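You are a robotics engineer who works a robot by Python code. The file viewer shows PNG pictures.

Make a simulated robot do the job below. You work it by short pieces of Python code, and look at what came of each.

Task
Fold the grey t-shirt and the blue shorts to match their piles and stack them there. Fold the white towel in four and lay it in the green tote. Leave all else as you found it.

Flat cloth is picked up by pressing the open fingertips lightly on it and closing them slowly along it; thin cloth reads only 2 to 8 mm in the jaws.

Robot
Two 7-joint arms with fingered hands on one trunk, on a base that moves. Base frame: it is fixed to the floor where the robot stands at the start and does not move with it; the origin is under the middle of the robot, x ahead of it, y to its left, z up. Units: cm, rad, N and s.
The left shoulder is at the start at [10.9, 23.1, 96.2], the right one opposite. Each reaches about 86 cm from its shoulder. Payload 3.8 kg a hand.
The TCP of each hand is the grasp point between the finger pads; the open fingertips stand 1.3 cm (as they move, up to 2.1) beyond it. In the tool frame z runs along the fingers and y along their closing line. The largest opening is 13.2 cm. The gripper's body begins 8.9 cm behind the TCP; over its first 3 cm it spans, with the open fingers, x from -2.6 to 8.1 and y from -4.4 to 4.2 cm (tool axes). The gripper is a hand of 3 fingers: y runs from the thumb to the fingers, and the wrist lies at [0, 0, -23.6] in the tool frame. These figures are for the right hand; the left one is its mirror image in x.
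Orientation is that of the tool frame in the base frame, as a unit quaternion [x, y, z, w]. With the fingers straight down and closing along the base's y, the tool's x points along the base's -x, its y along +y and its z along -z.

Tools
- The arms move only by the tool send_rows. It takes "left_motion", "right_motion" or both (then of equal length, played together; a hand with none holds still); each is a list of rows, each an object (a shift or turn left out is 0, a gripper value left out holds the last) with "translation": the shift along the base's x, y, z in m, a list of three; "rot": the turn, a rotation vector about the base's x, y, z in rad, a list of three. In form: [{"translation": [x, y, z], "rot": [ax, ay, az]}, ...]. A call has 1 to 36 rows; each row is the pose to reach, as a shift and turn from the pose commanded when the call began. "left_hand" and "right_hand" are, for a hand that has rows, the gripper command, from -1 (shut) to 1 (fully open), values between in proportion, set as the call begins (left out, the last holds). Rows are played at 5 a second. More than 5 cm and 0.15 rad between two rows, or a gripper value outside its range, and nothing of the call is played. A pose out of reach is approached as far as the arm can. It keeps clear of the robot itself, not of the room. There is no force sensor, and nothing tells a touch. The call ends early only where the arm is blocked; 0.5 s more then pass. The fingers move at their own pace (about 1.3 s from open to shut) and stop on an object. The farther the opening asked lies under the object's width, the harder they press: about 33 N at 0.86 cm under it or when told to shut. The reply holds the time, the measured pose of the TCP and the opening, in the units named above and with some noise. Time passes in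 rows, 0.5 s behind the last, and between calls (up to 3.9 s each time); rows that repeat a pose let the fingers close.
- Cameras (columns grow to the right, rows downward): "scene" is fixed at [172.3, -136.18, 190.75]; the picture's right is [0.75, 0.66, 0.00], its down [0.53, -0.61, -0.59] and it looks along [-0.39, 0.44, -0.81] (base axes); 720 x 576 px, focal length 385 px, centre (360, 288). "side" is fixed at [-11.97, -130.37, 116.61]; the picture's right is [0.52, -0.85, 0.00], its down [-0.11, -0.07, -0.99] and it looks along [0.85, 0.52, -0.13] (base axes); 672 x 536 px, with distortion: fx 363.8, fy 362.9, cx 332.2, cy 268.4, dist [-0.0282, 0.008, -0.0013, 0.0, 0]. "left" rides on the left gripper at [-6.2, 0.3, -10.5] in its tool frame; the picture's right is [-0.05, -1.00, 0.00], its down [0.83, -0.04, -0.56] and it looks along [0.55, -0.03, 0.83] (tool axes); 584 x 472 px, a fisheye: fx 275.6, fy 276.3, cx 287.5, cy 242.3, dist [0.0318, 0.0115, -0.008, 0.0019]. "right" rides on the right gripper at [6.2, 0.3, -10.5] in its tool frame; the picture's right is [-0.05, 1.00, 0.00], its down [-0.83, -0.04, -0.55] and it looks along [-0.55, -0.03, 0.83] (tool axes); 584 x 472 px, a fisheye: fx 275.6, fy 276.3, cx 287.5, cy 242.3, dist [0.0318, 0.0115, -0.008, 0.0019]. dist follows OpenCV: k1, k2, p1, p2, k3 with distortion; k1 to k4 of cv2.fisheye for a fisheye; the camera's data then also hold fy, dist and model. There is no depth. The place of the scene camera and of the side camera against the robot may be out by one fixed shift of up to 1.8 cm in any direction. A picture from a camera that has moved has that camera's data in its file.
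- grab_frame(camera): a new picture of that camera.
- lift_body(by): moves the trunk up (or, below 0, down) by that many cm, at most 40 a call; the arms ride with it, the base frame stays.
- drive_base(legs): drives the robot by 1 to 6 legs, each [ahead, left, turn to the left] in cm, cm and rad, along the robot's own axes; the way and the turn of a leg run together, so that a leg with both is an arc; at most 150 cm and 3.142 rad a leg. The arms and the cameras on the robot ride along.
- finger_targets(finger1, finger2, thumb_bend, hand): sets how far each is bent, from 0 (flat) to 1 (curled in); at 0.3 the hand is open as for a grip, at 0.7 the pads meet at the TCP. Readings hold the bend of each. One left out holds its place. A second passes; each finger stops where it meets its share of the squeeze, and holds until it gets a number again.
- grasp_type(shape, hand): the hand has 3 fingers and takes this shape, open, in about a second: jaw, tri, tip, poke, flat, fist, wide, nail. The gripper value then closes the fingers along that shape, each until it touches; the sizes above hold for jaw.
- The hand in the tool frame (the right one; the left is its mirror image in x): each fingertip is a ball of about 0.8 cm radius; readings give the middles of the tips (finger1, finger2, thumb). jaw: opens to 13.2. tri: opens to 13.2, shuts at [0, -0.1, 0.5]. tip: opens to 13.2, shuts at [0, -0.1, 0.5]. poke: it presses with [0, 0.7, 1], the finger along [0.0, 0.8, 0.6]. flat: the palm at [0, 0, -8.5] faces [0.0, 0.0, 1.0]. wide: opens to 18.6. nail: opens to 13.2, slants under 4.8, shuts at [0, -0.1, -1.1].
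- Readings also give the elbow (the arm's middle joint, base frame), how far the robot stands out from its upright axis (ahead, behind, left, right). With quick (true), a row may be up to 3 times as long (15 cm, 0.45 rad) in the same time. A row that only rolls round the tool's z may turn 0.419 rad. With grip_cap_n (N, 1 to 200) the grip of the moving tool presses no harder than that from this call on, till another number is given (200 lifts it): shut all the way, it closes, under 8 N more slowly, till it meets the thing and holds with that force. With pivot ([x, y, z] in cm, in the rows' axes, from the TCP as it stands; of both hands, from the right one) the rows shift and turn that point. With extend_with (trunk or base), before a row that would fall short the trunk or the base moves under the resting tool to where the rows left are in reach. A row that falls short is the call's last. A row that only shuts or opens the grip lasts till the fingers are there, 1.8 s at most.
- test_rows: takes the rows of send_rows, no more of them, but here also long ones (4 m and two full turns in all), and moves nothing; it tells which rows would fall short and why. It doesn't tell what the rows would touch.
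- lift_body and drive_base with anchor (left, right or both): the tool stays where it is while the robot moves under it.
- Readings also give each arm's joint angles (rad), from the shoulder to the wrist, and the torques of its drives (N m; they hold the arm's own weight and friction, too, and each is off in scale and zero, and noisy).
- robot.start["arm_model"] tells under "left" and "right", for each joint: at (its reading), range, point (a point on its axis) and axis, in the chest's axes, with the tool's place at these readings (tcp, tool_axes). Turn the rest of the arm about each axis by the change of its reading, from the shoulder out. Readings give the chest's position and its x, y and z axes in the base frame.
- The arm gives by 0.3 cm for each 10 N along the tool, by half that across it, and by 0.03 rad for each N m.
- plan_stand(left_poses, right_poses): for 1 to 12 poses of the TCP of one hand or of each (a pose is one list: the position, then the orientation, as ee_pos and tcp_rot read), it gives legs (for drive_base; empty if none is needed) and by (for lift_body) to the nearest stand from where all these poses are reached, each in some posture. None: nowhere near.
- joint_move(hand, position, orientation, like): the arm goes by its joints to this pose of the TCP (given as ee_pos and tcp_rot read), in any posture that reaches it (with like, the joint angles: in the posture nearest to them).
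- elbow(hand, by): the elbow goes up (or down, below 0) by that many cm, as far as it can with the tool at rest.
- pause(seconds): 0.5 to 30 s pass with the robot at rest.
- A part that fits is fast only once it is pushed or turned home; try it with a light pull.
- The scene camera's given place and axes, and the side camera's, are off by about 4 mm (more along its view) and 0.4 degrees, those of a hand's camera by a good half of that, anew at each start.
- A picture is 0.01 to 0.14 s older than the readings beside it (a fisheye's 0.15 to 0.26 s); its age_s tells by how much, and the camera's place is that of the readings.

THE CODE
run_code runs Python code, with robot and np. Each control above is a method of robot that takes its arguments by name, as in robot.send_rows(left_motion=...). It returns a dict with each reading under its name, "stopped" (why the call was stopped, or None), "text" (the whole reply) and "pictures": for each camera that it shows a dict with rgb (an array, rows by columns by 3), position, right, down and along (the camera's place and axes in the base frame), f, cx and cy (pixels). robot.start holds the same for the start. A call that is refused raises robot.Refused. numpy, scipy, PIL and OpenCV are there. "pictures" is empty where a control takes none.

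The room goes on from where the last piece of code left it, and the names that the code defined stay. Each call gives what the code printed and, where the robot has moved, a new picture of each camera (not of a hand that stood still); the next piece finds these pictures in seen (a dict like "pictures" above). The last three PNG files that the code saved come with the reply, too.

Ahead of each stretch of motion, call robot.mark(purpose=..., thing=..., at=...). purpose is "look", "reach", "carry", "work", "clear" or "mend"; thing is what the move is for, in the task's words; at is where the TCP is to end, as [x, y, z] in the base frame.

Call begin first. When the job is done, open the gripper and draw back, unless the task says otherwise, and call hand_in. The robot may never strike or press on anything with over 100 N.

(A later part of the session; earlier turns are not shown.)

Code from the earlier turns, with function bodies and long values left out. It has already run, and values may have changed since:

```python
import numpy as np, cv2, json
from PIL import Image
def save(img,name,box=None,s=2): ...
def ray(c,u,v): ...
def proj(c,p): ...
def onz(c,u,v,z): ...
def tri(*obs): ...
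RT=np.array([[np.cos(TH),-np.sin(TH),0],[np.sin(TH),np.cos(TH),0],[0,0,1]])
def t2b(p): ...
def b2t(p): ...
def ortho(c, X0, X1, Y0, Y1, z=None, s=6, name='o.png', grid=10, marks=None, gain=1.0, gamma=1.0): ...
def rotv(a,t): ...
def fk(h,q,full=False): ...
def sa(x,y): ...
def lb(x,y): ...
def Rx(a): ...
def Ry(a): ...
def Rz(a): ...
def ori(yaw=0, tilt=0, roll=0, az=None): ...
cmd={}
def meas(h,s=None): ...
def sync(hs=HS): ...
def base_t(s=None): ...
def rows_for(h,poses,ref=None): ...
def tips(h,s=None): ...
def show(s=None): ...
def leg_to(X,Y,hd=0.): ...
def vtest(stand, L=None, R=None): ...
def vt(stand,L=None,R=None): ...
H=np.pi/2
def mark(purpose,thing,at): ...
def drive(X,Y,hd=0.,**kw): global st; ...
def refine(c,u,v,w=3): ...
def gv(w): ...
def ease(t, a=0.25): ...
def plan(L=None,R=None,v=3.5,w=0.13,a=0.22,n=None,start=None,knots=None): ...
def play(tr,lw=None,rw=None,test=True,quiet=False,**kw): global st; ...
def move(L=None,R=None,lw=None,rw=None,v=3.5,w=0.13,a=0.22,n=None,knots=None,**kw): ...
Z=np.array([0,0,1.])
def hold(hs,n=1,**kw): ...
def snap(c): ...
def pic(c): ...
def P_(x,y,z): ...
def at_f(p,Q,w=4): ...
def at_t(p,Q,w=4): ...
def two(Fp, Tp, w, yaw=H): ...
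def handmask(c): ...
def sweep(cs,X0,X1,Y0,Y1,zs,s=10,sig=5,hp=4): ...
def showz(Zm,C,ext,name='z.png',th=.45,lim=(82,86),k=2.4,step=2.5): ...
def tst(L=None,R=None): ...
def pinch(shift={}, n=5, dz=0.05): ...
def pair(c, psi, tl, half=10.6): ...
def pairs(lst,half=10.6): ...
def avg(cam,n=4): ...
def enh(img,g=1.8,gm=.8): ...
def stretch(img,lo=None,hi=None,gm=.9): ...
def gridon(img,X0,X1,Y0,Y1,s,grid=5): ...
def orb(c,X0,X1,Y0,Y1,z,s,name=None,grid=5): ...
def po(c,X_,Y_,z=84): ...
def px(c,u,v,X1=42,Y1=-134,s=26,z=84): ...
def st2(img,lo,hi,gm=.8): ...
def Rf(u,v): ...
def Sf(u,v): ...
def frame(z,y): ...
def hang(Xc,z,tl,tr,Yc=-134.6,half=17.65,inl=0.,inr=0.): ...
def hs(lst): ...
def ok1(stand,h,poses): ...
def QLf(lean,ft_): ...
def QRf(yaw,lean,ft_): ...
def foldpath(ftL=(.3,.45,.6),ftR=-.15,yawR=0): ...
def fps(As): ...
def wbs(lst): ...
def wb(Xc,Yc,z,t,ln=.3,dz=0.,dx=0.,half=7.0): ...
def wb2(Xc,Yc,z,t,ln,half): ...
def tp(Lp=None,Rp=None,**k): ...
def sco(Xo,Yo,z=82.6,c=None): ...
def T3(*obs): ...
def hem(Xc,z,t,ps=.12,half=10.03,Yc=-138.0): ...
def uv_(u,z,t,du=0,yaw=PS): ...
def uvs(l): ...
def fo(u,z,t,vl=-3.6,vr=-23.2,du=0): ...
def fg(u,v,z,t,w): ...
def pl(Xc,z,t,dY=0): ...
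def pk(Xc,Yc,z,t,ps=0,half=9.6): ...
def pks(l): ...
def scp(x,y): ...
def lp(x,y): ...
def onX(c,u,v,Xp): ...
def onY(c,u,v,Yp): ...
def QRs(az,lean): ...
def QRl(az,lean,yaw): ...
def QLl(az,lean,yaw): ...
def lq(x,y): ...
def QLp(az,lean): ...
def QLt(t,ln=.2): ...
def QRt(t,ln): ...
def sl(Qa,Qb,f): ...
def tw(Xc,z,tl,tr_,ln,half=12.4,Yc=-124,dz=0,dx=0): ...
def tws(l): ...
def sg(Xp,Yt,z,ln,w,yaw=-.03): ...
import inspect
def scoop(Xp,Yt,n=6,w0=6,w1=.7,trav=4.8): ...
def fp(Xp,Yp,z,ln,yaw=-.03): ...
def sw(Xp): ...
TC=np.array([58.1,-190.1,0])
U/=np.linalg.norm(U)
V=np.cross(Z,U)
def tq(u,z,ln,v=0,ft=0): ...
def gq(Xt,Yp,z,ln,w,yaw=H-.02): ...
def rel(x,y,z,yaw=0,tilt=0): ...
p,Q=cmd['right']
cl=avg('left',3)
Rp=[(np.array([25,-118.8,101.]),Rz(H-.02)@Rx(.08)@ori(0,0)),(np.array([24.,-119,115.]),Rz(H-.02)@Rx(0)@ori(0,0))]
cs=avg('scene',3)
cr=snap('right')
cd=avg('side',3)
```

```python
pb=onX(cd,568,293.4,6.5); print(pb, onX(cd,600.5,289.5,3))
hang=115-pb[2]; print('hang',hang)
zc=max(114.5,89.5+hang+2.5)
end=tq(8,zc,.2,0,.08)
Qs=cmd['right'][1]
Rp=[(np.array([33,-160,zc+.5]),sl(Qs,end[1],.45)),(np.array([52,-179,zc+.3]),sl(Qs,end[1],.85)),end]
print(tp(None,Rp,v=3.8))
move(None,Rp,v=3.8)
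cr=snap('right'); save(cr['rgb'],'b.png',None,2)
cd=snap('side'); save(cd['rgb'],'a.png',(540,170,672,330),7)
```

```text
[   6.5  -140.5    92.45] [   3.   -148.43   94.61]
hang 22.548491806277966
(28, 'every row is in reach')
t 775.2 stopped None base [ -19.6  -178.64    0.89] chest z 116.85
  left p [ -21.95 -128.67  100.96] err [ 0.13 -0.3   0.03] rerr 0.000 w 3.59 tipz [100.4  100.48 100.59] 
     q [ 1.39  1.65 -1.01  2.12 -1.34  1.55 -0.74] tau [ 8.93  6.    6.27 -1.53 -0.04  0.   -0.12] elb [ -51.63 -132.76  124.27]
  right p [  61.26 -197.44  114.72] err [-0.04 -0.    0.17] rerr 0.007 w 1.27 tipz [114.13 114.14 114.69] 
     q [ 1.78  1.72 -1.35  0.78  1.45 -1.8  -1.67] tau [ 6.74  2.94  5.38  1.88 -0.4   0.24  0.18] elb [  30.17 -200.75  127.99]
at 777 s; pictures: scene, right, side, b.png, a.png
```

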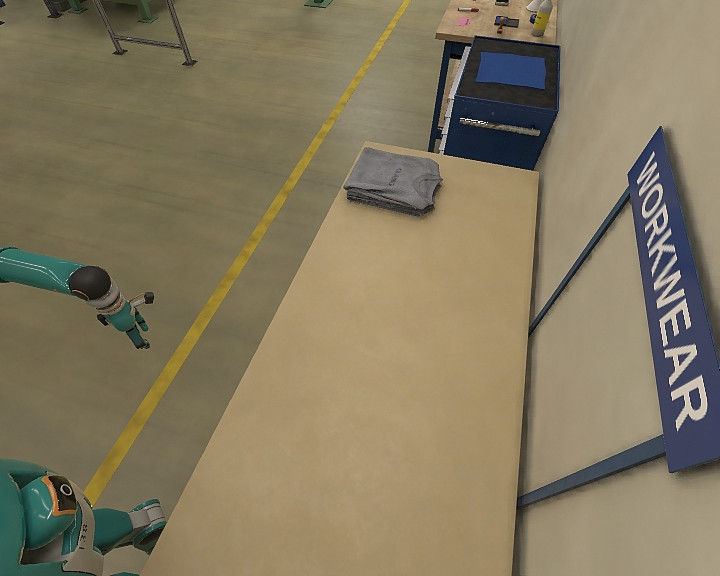

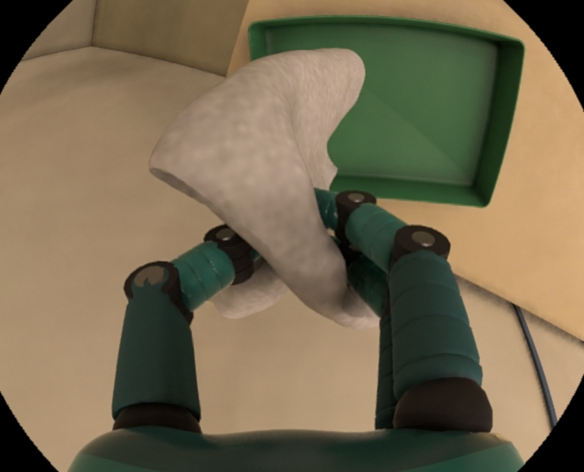

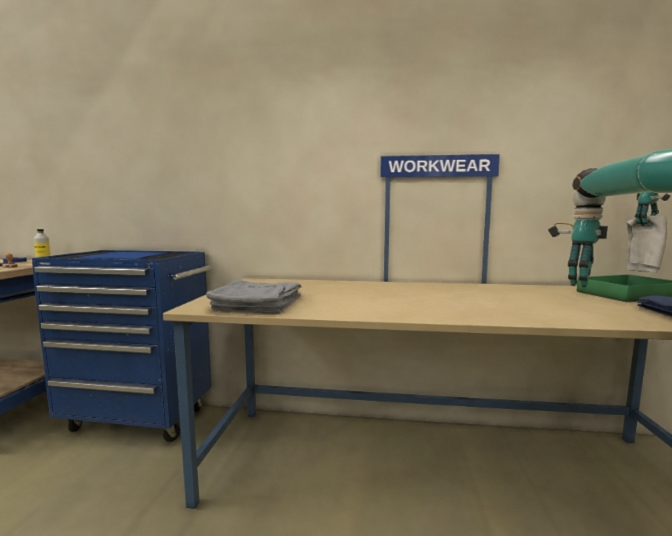

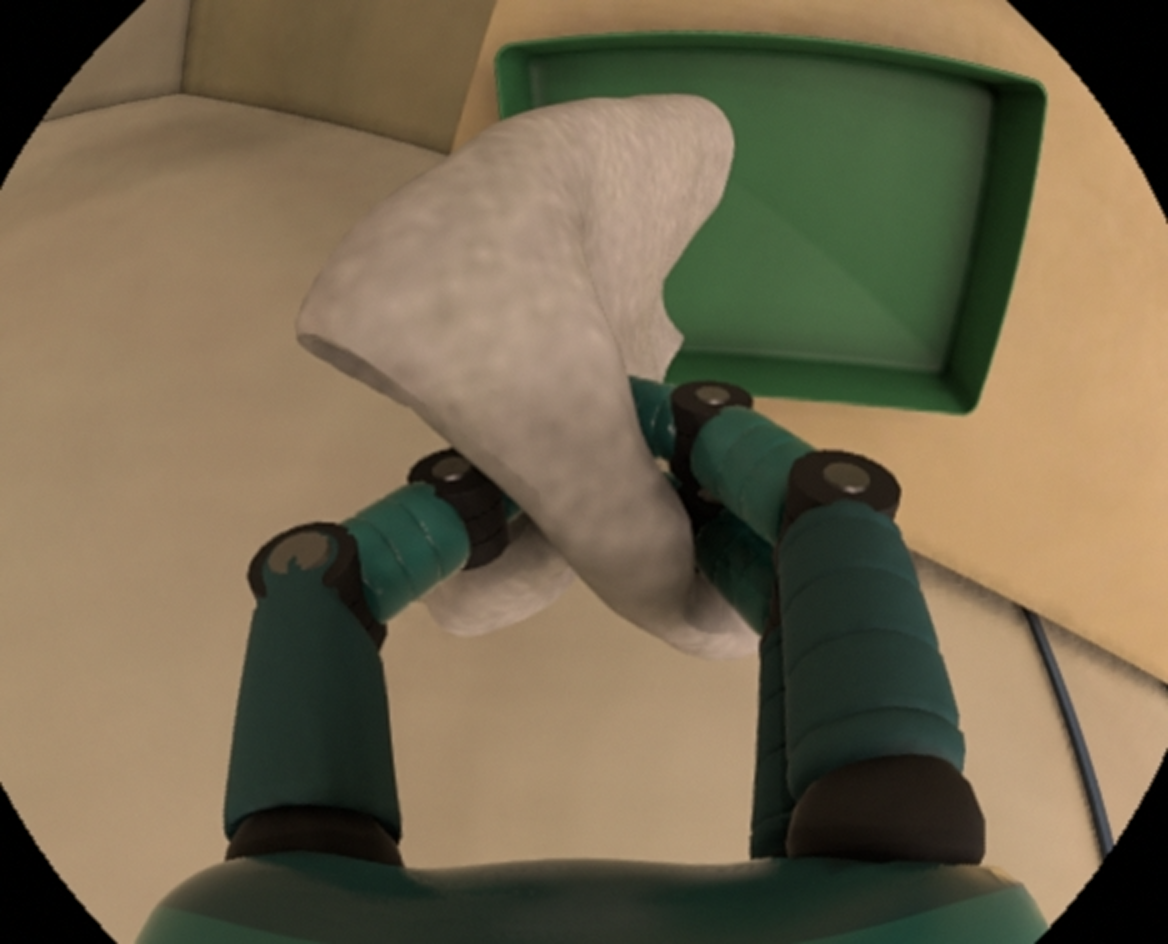

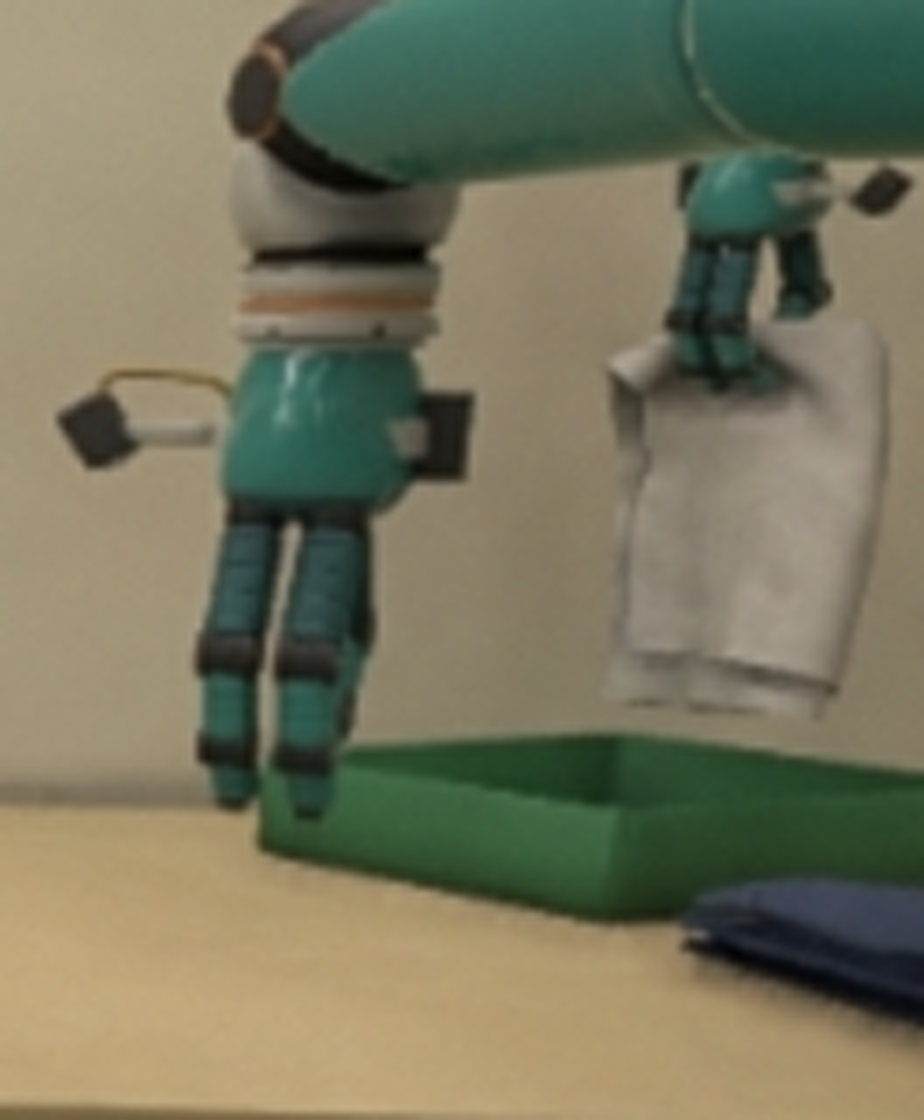

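```python
def uvz(p): p=np.array(p,float); return np.array([(p-TC)@U,(p-TC)@V,p[2]]).round(1)
def oz(c,u,v,z):
    o,d=ray(c,u,v); return b2t(o+d*(z-o[2])/d[2])
for nm,(u,v),z in [('rim nl',(1047,86),89.5),('rim fl',(972,416),89.5),('rim nr',(494,46),89.5),('floor nl',(993,89),82.6),('floor fl',(945,372),82.6),('floor nr',(528,62),82.6),
   ('towel fold',(705,97),94.5),('towel fold2',(734,145),94.5),('towel open',(684,338),94.5),('towel mid',(663,295),94.5)]:
    print(nm,uvz(oz(cr,u/2,v/2,z)))
for nm,(u,v) in [('bl',(607,700)),('br',(822,716)),('br2',(838,690)),('tr',(885,345)),('tl',(608,360))]:
    o,d=ray(cd,540+u/7,170+v/7); o=b2t(o); d=d@RT
    t=(8-(o-TC)@U)/(d@U); print(nm,uvz(o+d*t))
print(uvz(meas('right')[0]))
def orthoT(c,z,s=14,name=None,R=22,Rv=17):
    vs=np.arange(Rv,-Rv,-1/s); us=np.arange(-R,R,1/s)
    UU,VV=np.meshgrid(us,vs)
    p=t2b(TC+UU[...,None]*U+VV[...,None]*V+Z*z)
    uv=proj(c,p).astype(np.float32)
    img=cv2.remap(c['rgb'],uv[...,0],uv[...,1],cv2.INTER_CUBIC); ov=img.copy()
    for a in range(-20,21,5):
        cv2.line(ov,(int((a+R)*s),0),(int((a+R)*s),img.shape[0]),(0,255,255),1); cv2.line(ov,(0,int((Rv-a)*s)),(img.shape[1],int((Rv-a)*s)),(0,255,255),1)
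    img=cv2.addWeighted(ov,.25,img,.75,0)
    for a in range(-20,21,5):
        cv2.putText(img,str(a),(int((a+R)*s)+2,12),0,.45,(255,255,0),1); cv2.putText(img,str(a),(2,int((Rv-a)*s)-2),0,.45,(255,255,0),1)
    if name: Image.fromarray(img).save(name)
    return img
Image.fromarray(np.hstack([orthoT(cr,82.6),orthoT(cr,89.5),orthoT(cr,94.5)])).save('a.png')
```

```text
rim nl [-15.8 -11.4  89.5]
rim fl [-15.9  11.8  89.5]
rim nr [ 17.2 -11.5  89.5]
floor nl [-15.6 -11.   82.6]
floor fl [-16.2  11.6  82.6]
floor nr [ 17.2 -10.9  82.6]
towel fold [ 5.2 -7.6 94.5]
towel fold2 [ 3.7 -5.2 94.5]
towel open [ 6.1  5.6 94.5]
towel mid [ 7.3  3.1 94.5]
bl [ 8.   5.4 92.9]
br [ 8.  -7.7 93.6]
br2 [ 8.  -8.4 95.4]
tr [  8.   -8.7 116.9]
tl [  8.    7.7 115.9]
[  8.   -0.  114.7]
at 777 s; pictures: a.png
```

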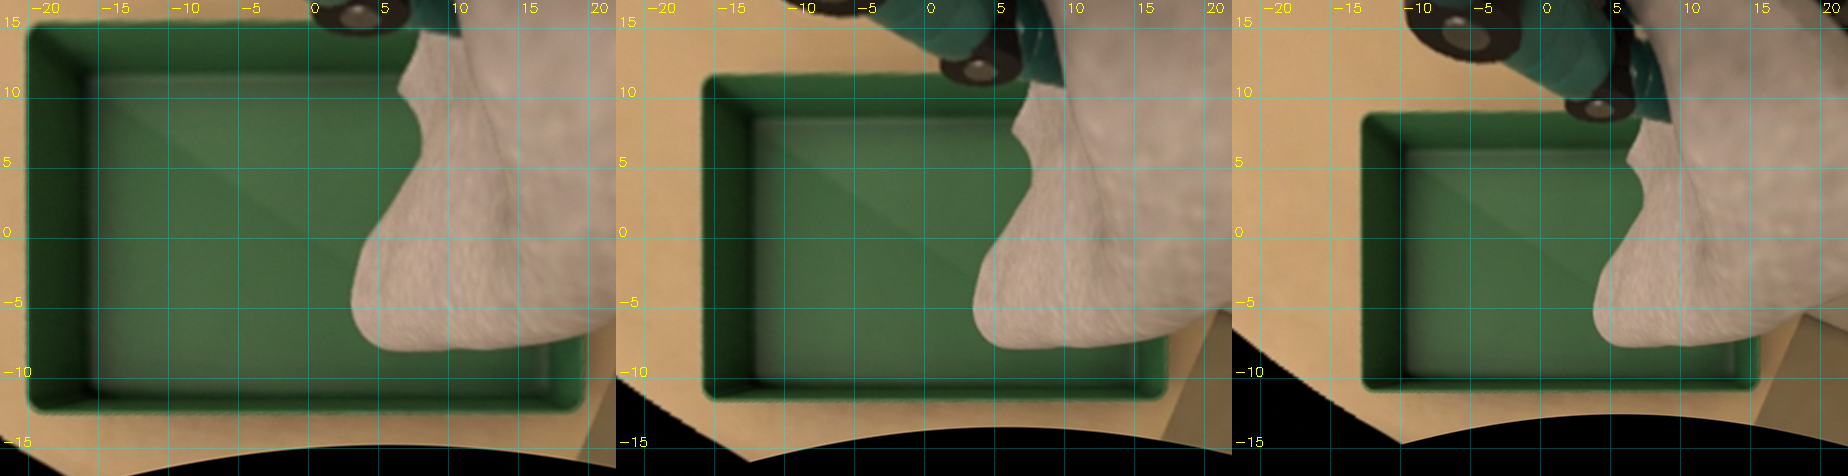

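```python
vv=.8; ft=.05
lay=[tq(12.6,109.5,.3,vv,ft),tq(14,105.8,.35,vv,ft),tq(11,103.3,.4,vv,ft),tq(7.5,100.8,.45,vv,ft),tq(3,96.5,.48,vv,ft),tq(-1.5,92,.45,vv,.02),tq(-5.2,88.2,.37,vv,0),tq(-7.4,86.4,.3,vv,0)]
print(tp(None,lay,v=1.9,a=.12))
move(None,lay,v=1.9,a=.12)
cr=snap('right'); save(cr['rgb'],'b.png',None,2)
cd=snap('side'); save(cd['rgb'],'a.png',(540,200,672,330),7)
orthoT(cr,83.5,s=22,name='c.png')
```

```text
(24, 'every row is in reach')
t 782.0 stopped None base [ -19.6  -178.64    0.89] chest z 116.71
  left p [ -21.94 -128.68  100.96] err [ 0.14 -0.3   0.03] rerr 0.000 w 3.59 tipz [100.4  100.48 100.59] 
     q [ 1.4   1.65 -1.01  2.12 -1.33  1.55 -0.74] tau [ 8.92  6.48  6.22 -1.32 -0.03  0.01 -0.13] elb [ -51.63 -132.76  124.27]
  right p [  55.81 -183.07   86.34] err [-0.06 -0.08 -0.06] rerr 0.002 w 1.26 tipz [85.77 85.57 86.44] 
     q [ 1.38  1.48 -1.58  1.23  1.6  -1.31 -1.01] tau [10.23  8.49  6.26  0.02 -0.21 -0.02  0.01] elb [  33.03 -195.78  120.22]
at 782 s; pictures: scene, right, side, b.png, a.png, c.png
```

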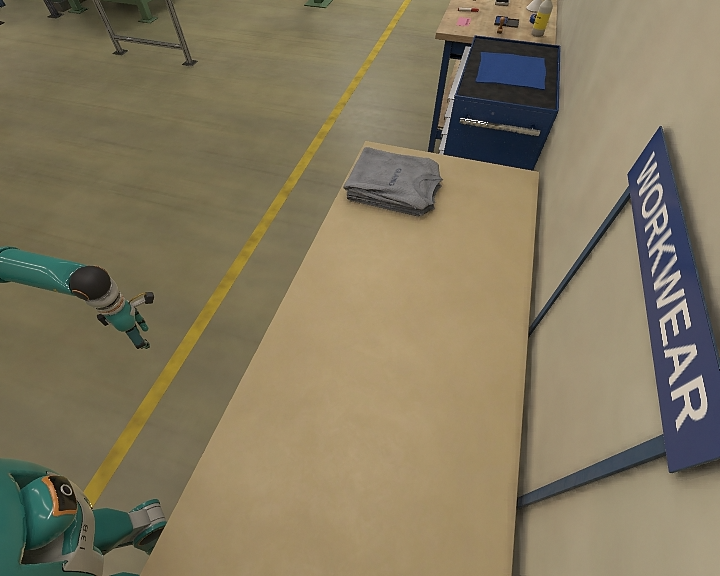

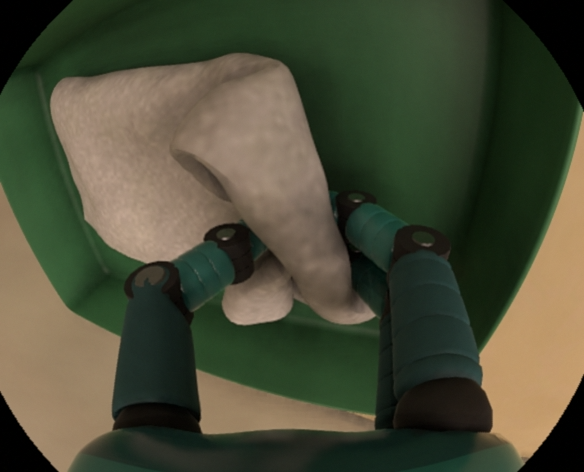

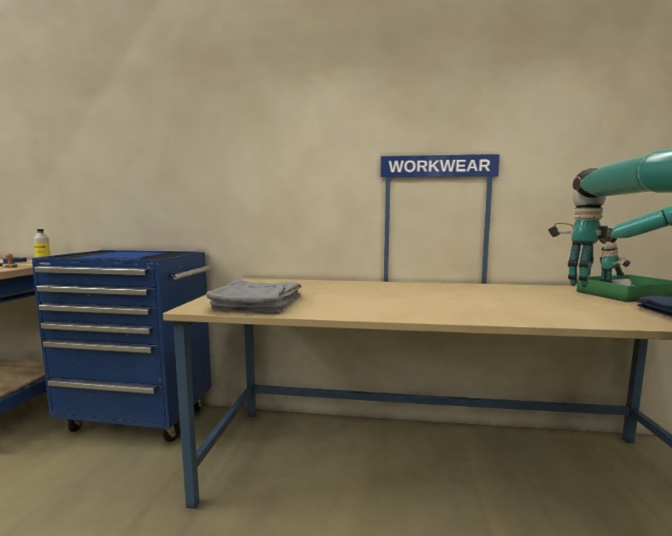

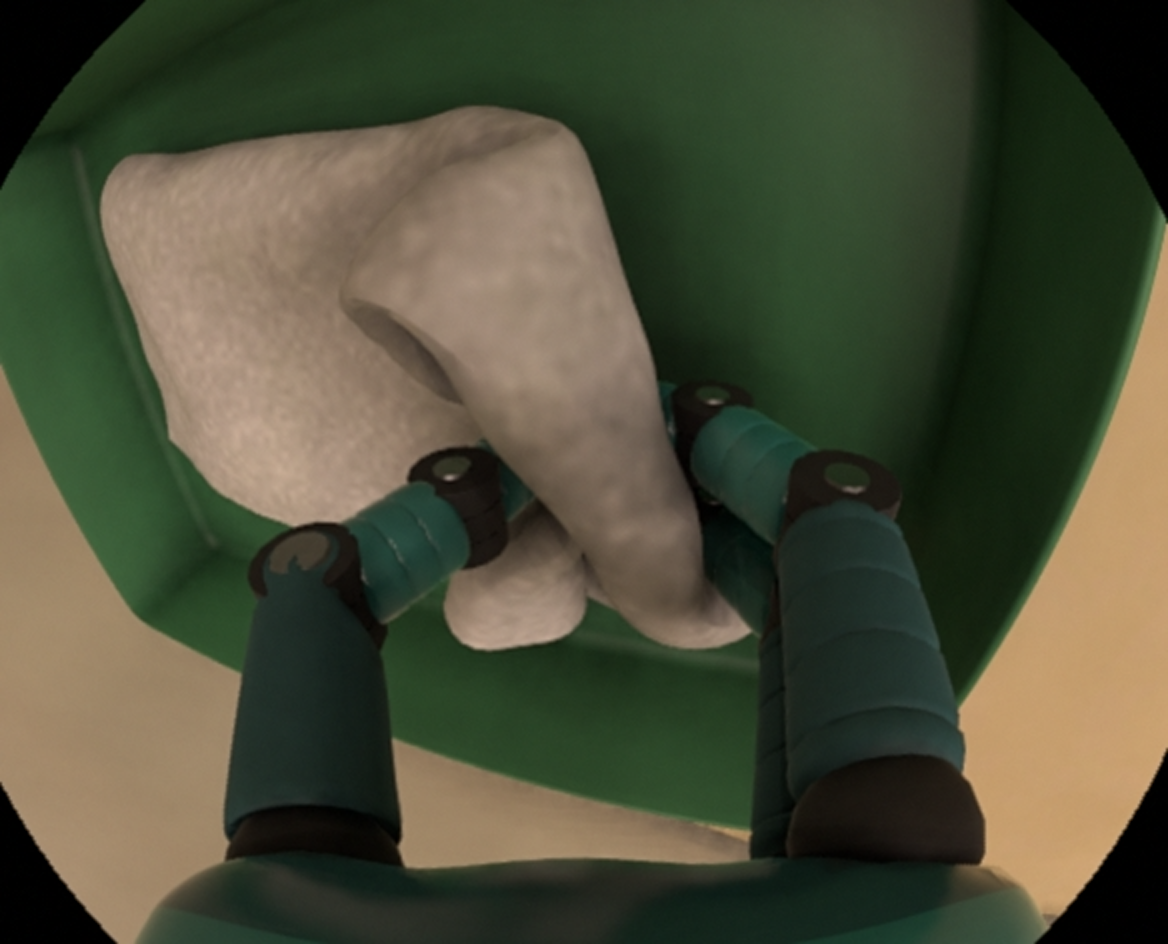

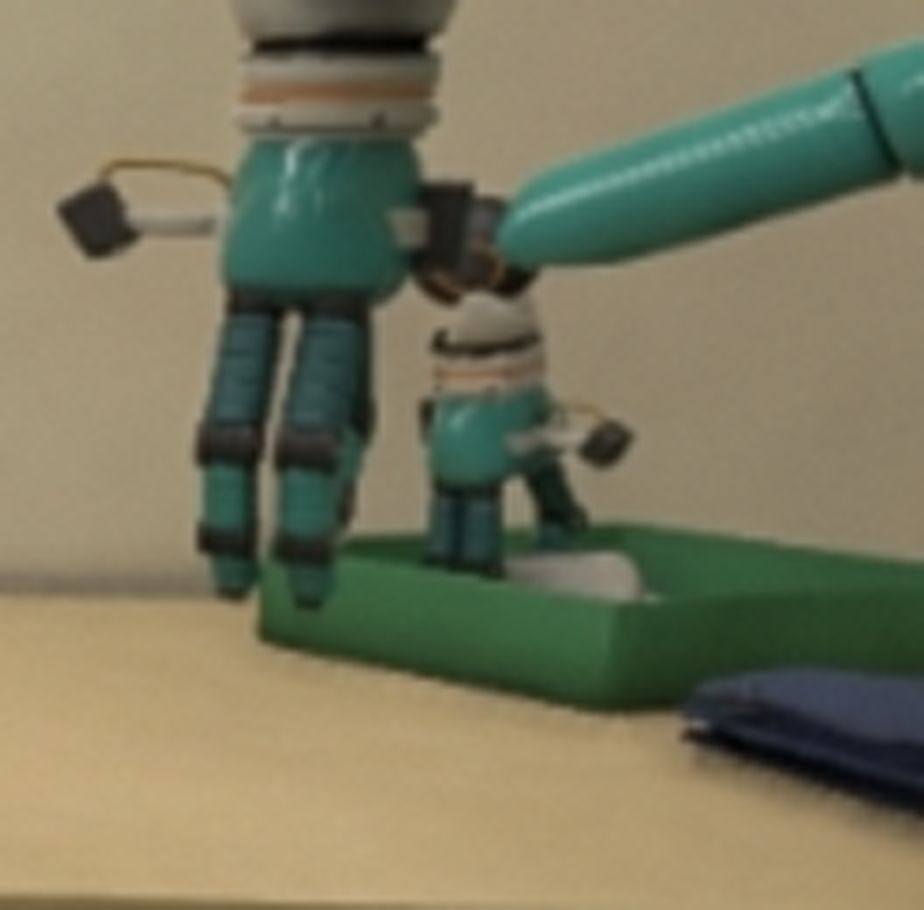

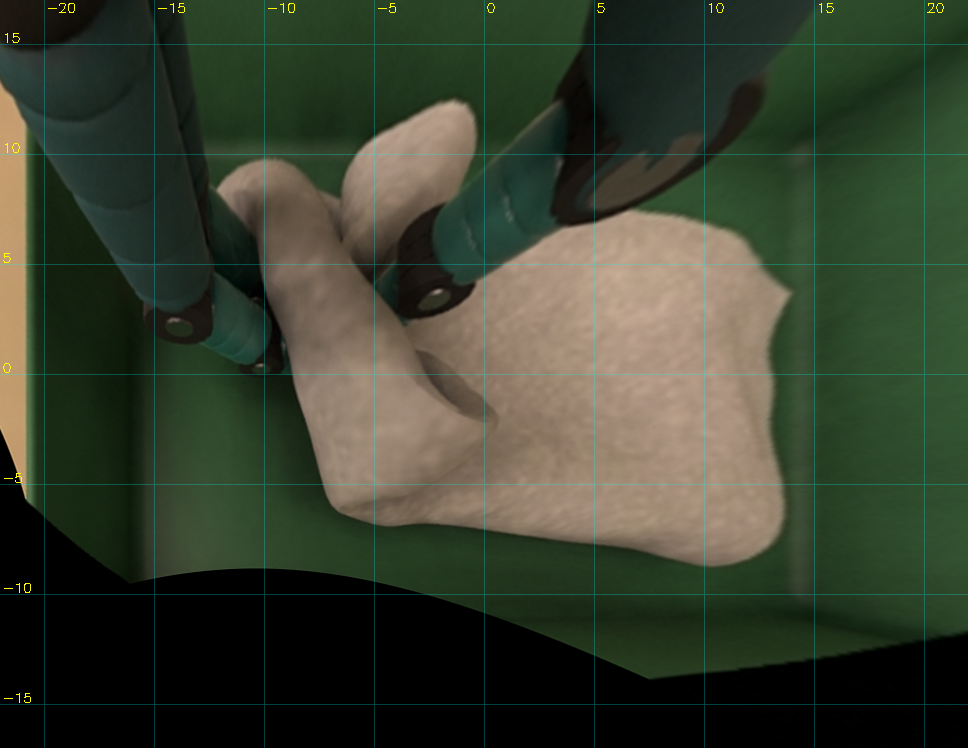

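```python
c2=avg('right',4)
im=c2['rgb'][30:330,20:320].astype(float)
im=np.clip((im-30)/(200-30),0,1)*255
save(im.astype(np.uint8),'a.png',None,4)
g=cv2.cvtColor(c2['rgb'][30:330,20:320],cv2.COLOR_RGB2GRAY).astype(float)
g=np.clip((g-95)/(175-95),0,1)*255
save(g.astype(np.uint8),'b.png',None,4)
print(uvz(b2t(c2['position'])))
for nm,(u,v) in [('fold corner',(51,100)),('fold top',(66,78)),('far corner',(85,218)),('side',(120,252)),('floor far',(107,273)),('floor near',(38,74))]:
    print(nm,[uvz(oz(c2,u,v,z)) for z in (82.6,84,85.5)])
```

```text
[-10.9  -5.4  96.1]
fold corner [array([14.6, -7.7, 82.6]), array([12. , -7.5, 84. ]), array([ 9.2, -7.2, 85.5])]
fold top [array([11.3, -8.8, 82.6]), array([ 9. , -8.5, 84. ]), array([ 6.5, -8.1, 85.5])]
far corner [array([15.4,  4.2, 82.6]), array([12.7,  3.2, 84. ]), array([ 9.8,  2.1, 85.5])]
side [array([11.4,  7.8, 82.6]), array([ 9.1,  6.4, 84. ]), array([ 6.6,  4.9, 85.5])]
floor far [array([16.2, 11.5, 82.6]), array([13.4,  9.8, 84. ]), array([10.4,  7.9, 85.5])]
floor near [array([ 16.1, -10.5,  82.6]), array([ 13.3, -10. ,  84. ]), array([10.3, -9.4, 85.5])]
at 782 s; pictures: a.png, b.png
```

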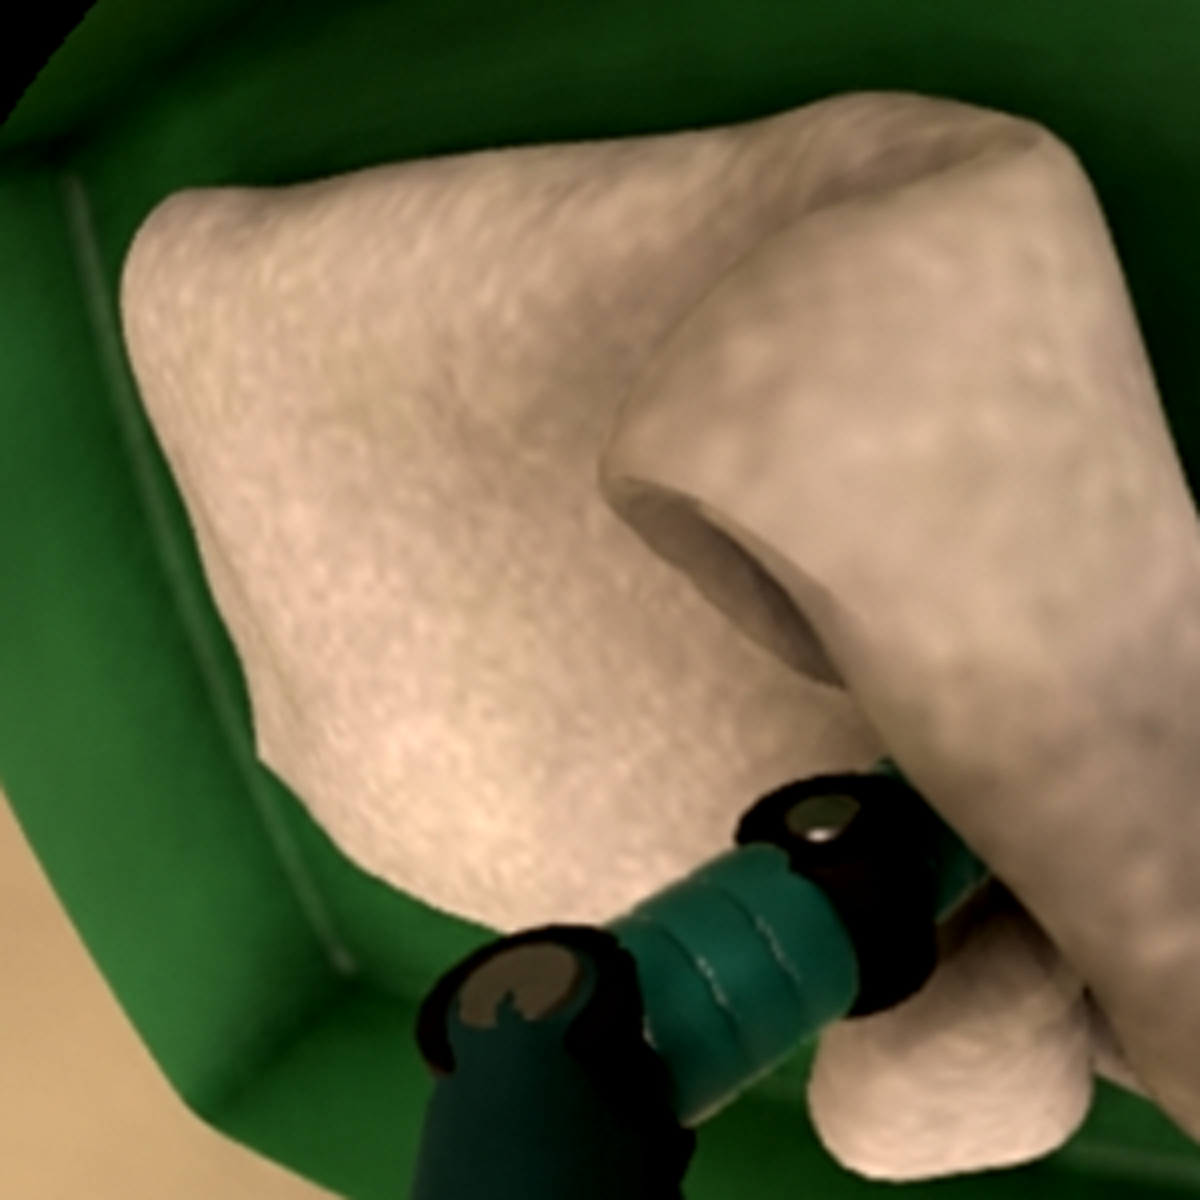

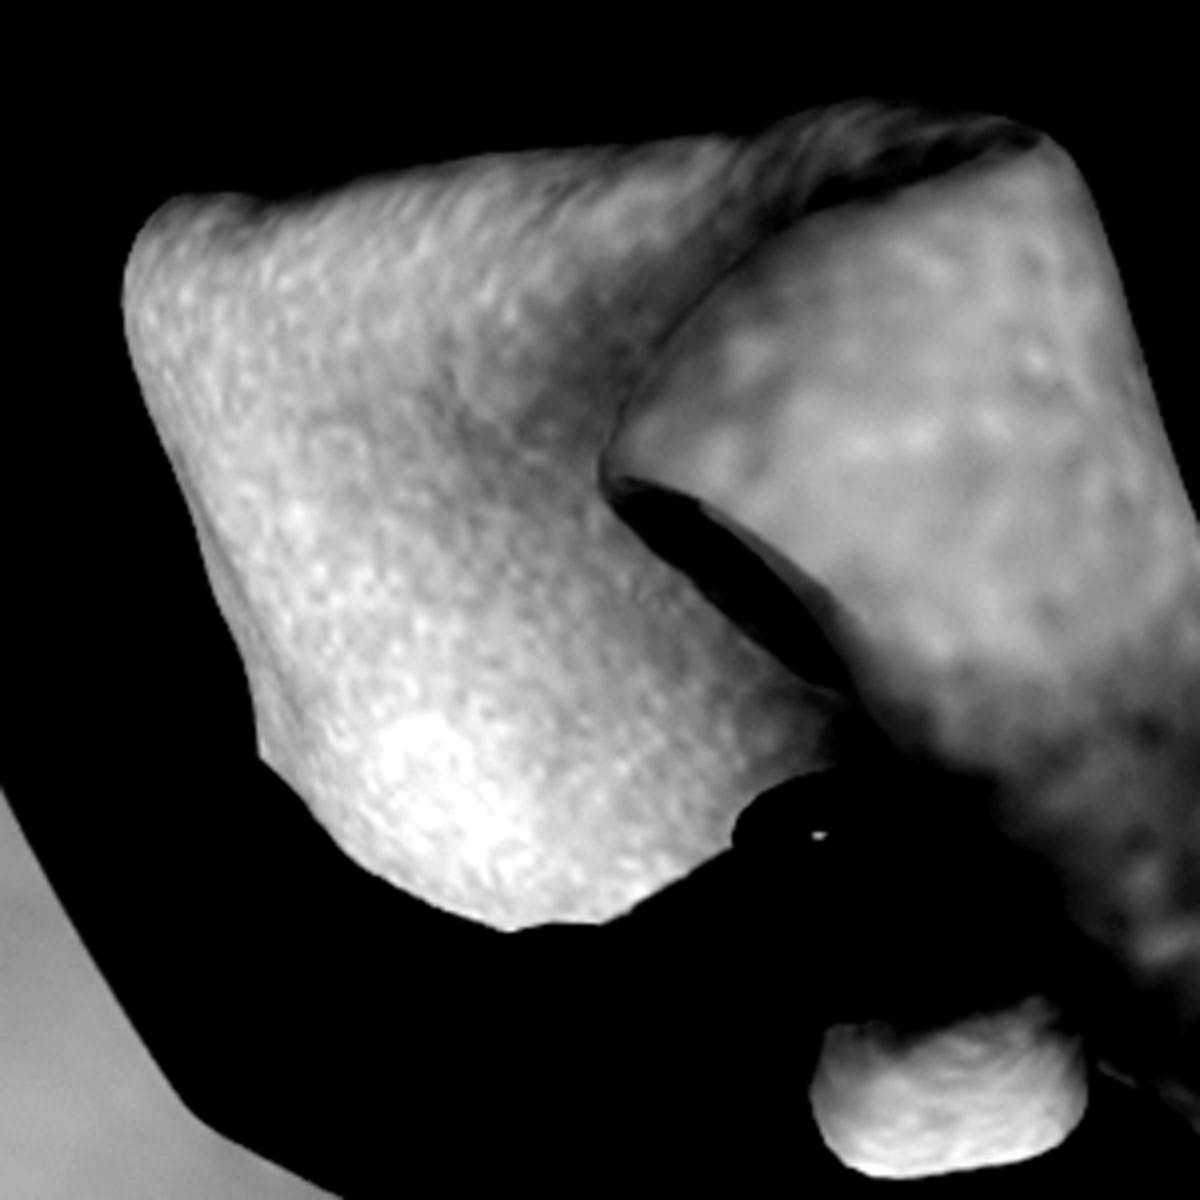

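```python
c_low=c2
lk=tq(-2,91.8,.05,vv,0)
mark('look','white towel',lk[0])
move(None,[lk],v=1.8)
c2=avg('right',3); save(c2['rgb'],'b.png',None,2)
im=c2['rgb'][20:320,20:320].astype(float)
im=np.clip((im-30)/(200-30),0,1)*255
save(im.astype(np.uint8),'a.png',None,4)
Image.fromarray(np.hstack([orthoT(c_low,84,s=20),orthoT(c2,84,s=20)])).save('c.png')
```

```text
t 783.7 stopped None base [ -19.6  -178.64    0.89] chest z 116.71
  left p [ -21.95 -128.67  100.94] err [ 0.13 -0.3   0.01] rerr 0.000 w 3.59 tipz [100.38 100.46 100.57] 
     q [ 1.4   1.65 -1.01  2.12 -1.33  1.55 -0.74] tau [ 9.29  5.97  6.54 -1.28 -0.02  0.02 -0.11] elb [ -51.63 -132.76  124.27]
  right p [  58.   -187.99   91.82] err [-0.04 -0.04  0.02] rerr 0.008 w 1.15 tipz [91.32 91.29 91.56] 
     q [ 1.33  1.65 -1.47  1.08  1.88 -1.31 -1.39] tau [ 8.55  9.24  6.31 -0.81 -0.31 -0.08  0.04] elb [  31.73 -200.84  122.16]
at 784 s; pictures: scene, right, side, b.png, a.png, c.png
```

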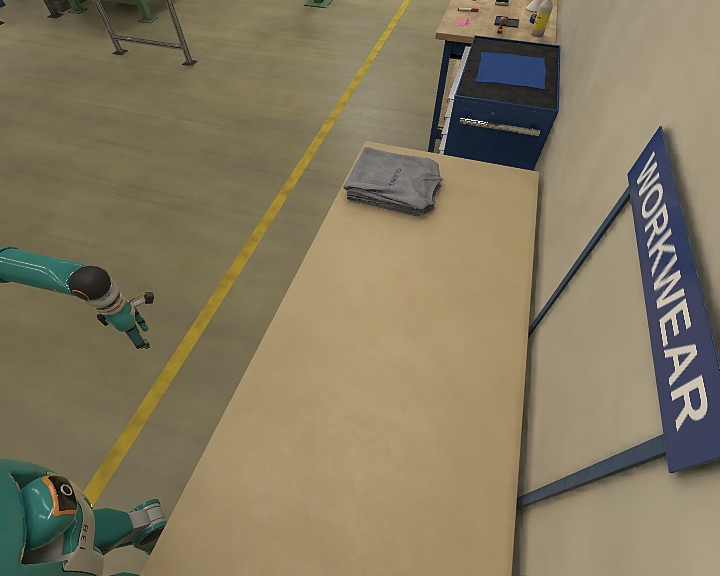

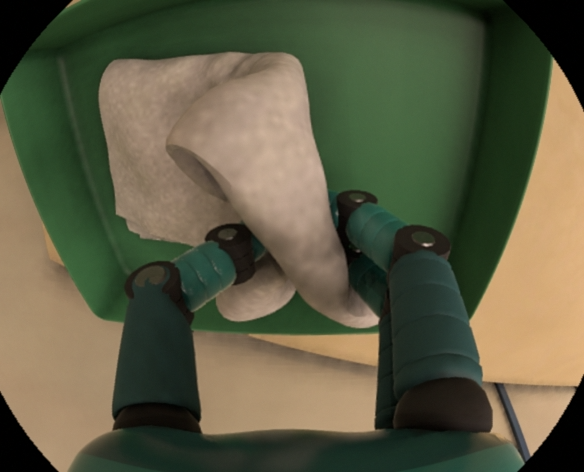

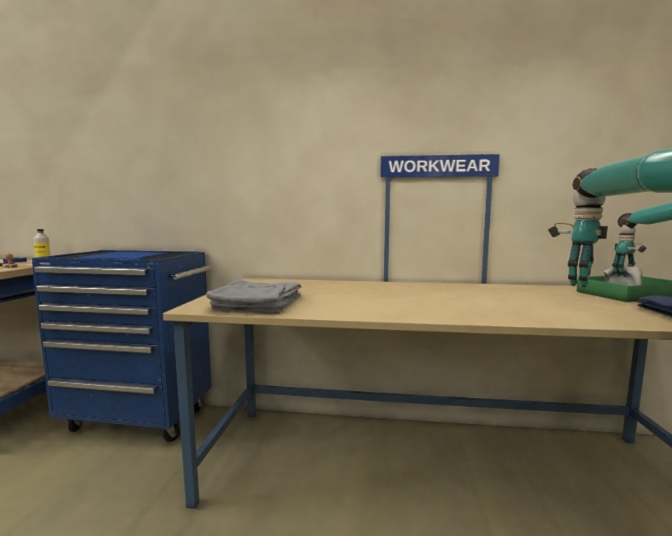

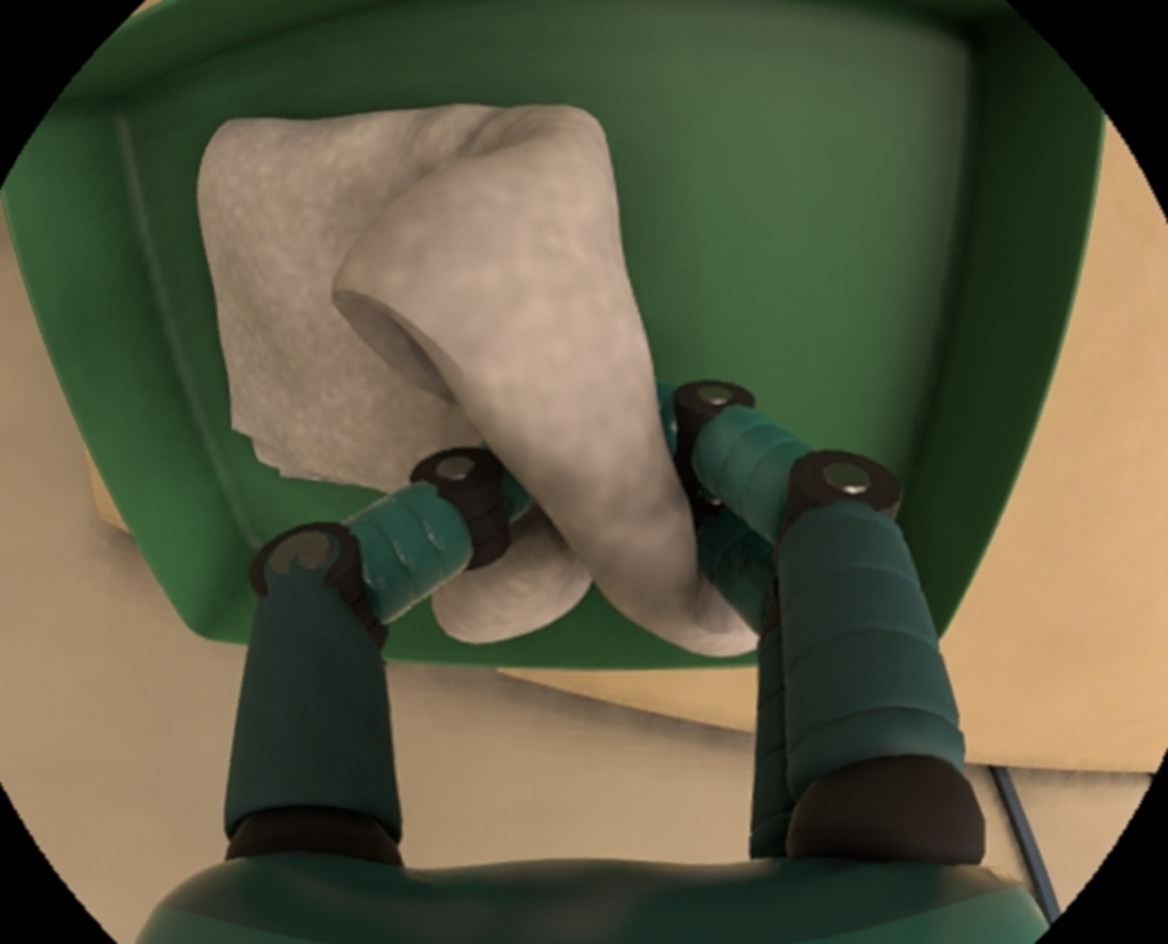

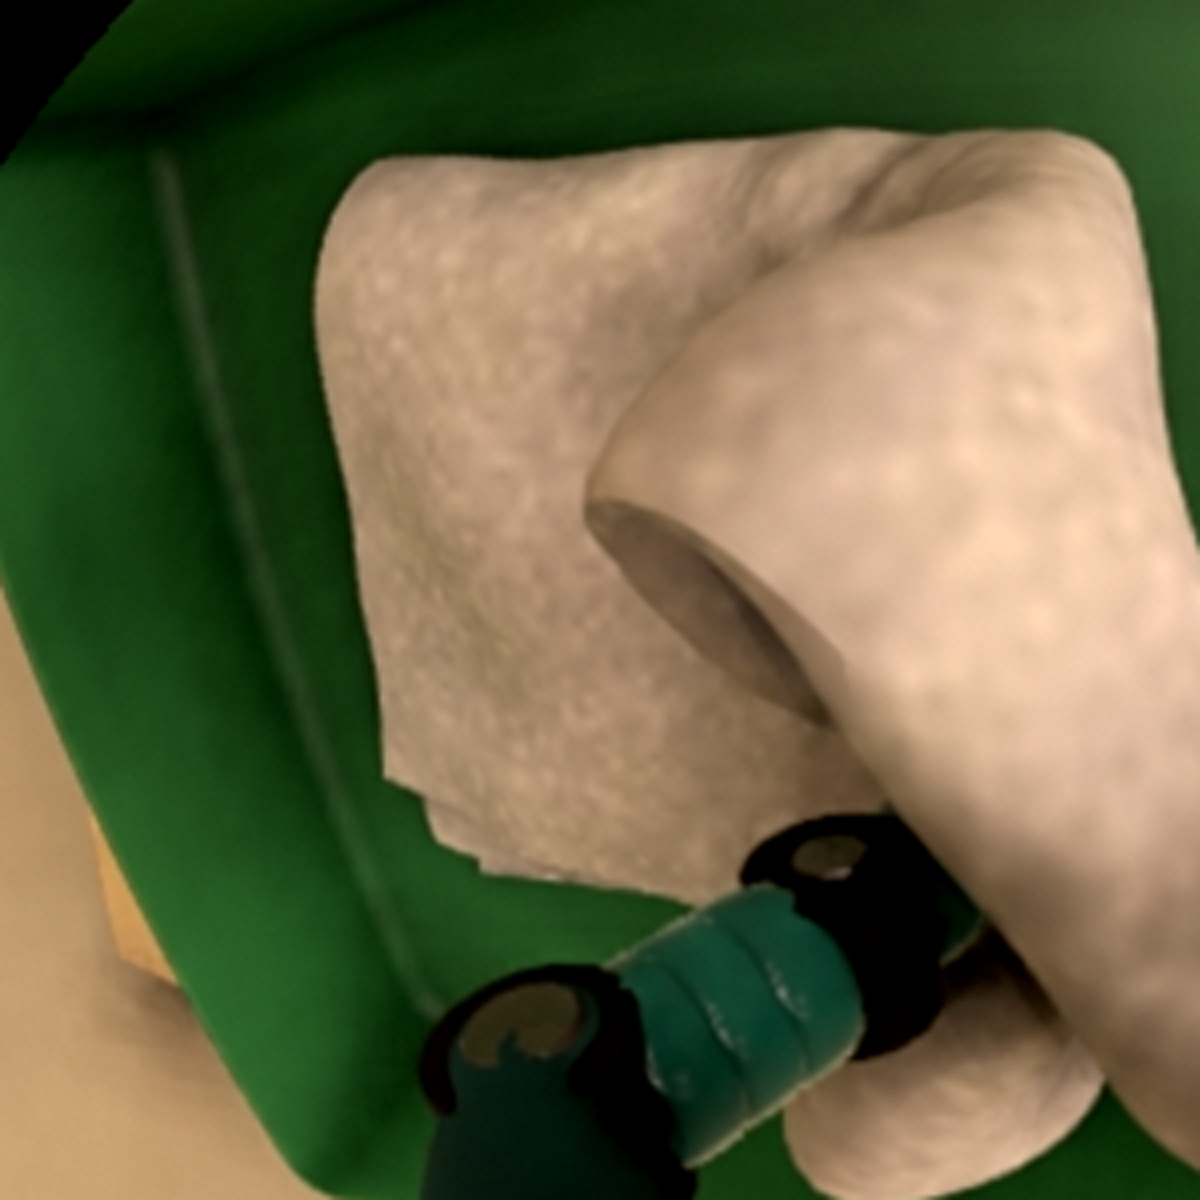

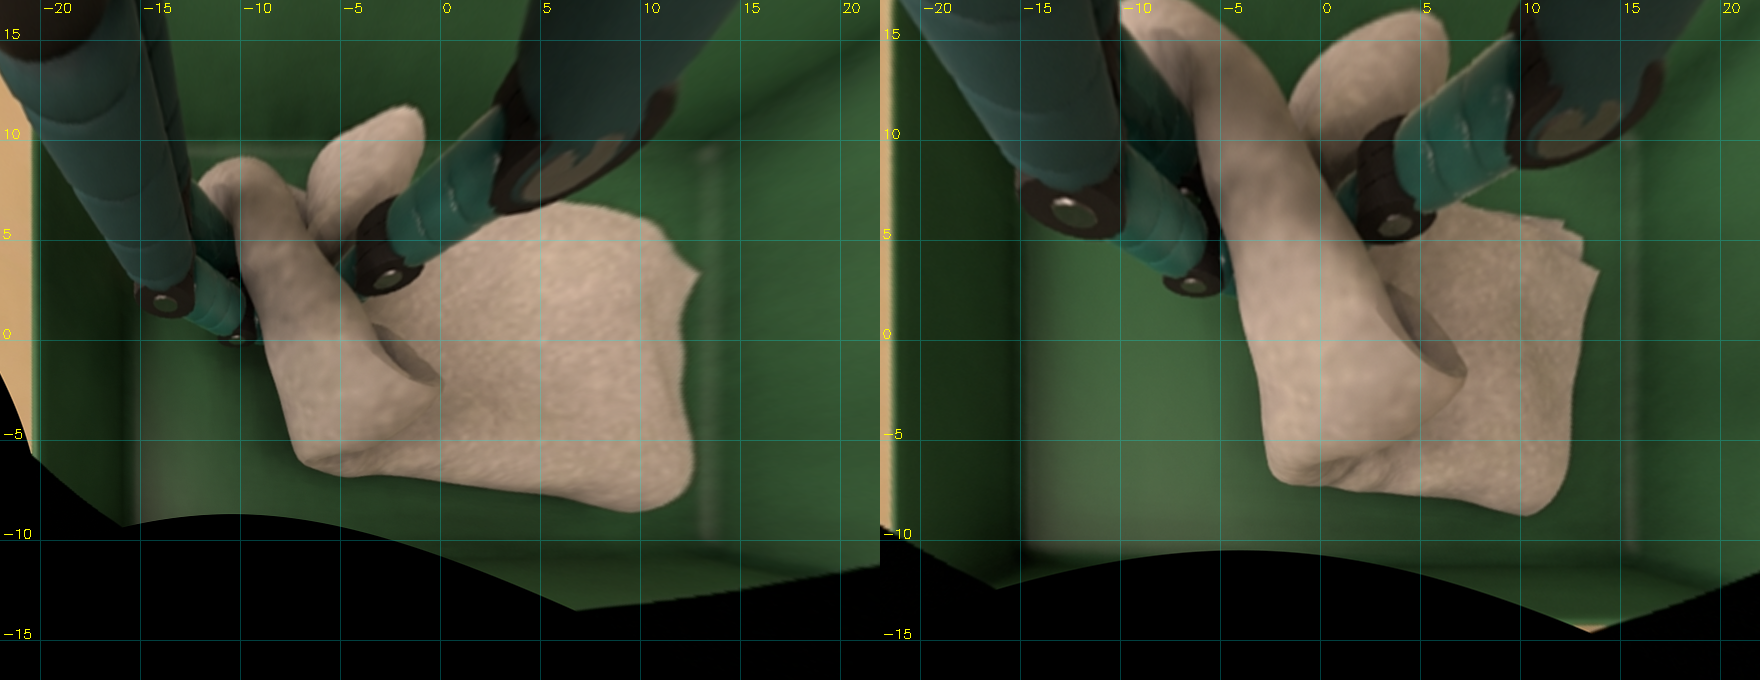

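```python
dn=[tq(-5.4,88.2,.2,vv,0),tq(-7.7,86.1,.27,vv,0)]
mark('carry','white towel',dn[-1][0])
move(None,dn,v=1.7)
up=[tq(-7.9,87.0,.25,vv,0),tq(-9,89.6,.25,vv,0),tq(-11.5,93.5,.2,vv,0),tq(-10,101,.1,1.5,0),tq(-6,108,0,2.5,0)]
mark('clear','white towel',up[-1][0])
print(tp(None,up,knots=[2.2,2,2,2.5,2.5],n=14))
move(None,up,rw=3.6,knots=[2.2,2,2,2.5,2.5],n=14)
c2=avg('right',3); save(c2['rgb'],'b.png',None,2)
orthoT(c2,83.8,s=24,name='c.png')
cd=snap('side'); save(cd['rgb'],'a.png',(540,200,672,330),7)
```

```text
t 785.9 stopped None base [ -19.6  -178.64    0.89] chest z 116.67
  left p [ -21.96 -128.68  100.96] err [ 0.13 -0.31  0.03] rerr 0.000 w 3.59 tipz [100.4  100.48 100.59] 
     q [ 1.4   1.66 -1.01  2.12 -1.33  1.55 -0.74] tau [ 8.65  5.8   6.27 -1.56 -0.02  0.   -0.11] elb [ -51.63 -132.76  124.27]
  right p [  55.55 -182.9    86.18] err [-0.2  -0.18  0.08] rerr 0.005 w 1.15 tipz [85.5  85.4  86.29] 
     q [ 1.39  1.49 -1.59  1.23  1.64 -1.29 -1.03] tau [ 9.91  8.75  6.56 -0.43 -0.21 -0.11 -0.04] elb [  33.17 -196.03  120.28]
(14, 'every row is in reach')
t 789.1 stopped None base [ -19.6  -178.64    0.89] chest z 116.71
  left p [ -21.96 -128.68  100.95] err [ 0.13 -0.31  0.02] rerr 0.000 w 3.59 tipz [100.39 100.47 100.58] 
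     q [ 1.4   1.65 -1.01  2.12 -1.34  1.55 -0.74] tau [ 9.35  6.71  6.27 -1.53 -0.03  0.03 -0.09] elb [ -51.63 -132.76  124.27]
  right p [  58.03 -183.72  108.05] err [ 0.04 -0.12  0.05] rerr 0.001 w 3.64 tipz [107.59 107.53 107.64] 
     q [ 1.71  1.59 -1.41  0.88  1.77 -1.73 -1.41] tau [ 8.49  4.63  6.35  0.64 -0.17  0.06 -0.15] elb [  31.44 -196.95  126.31]
at 789 s; pictures: scene, right, side, b.png, c.png, a.png
```

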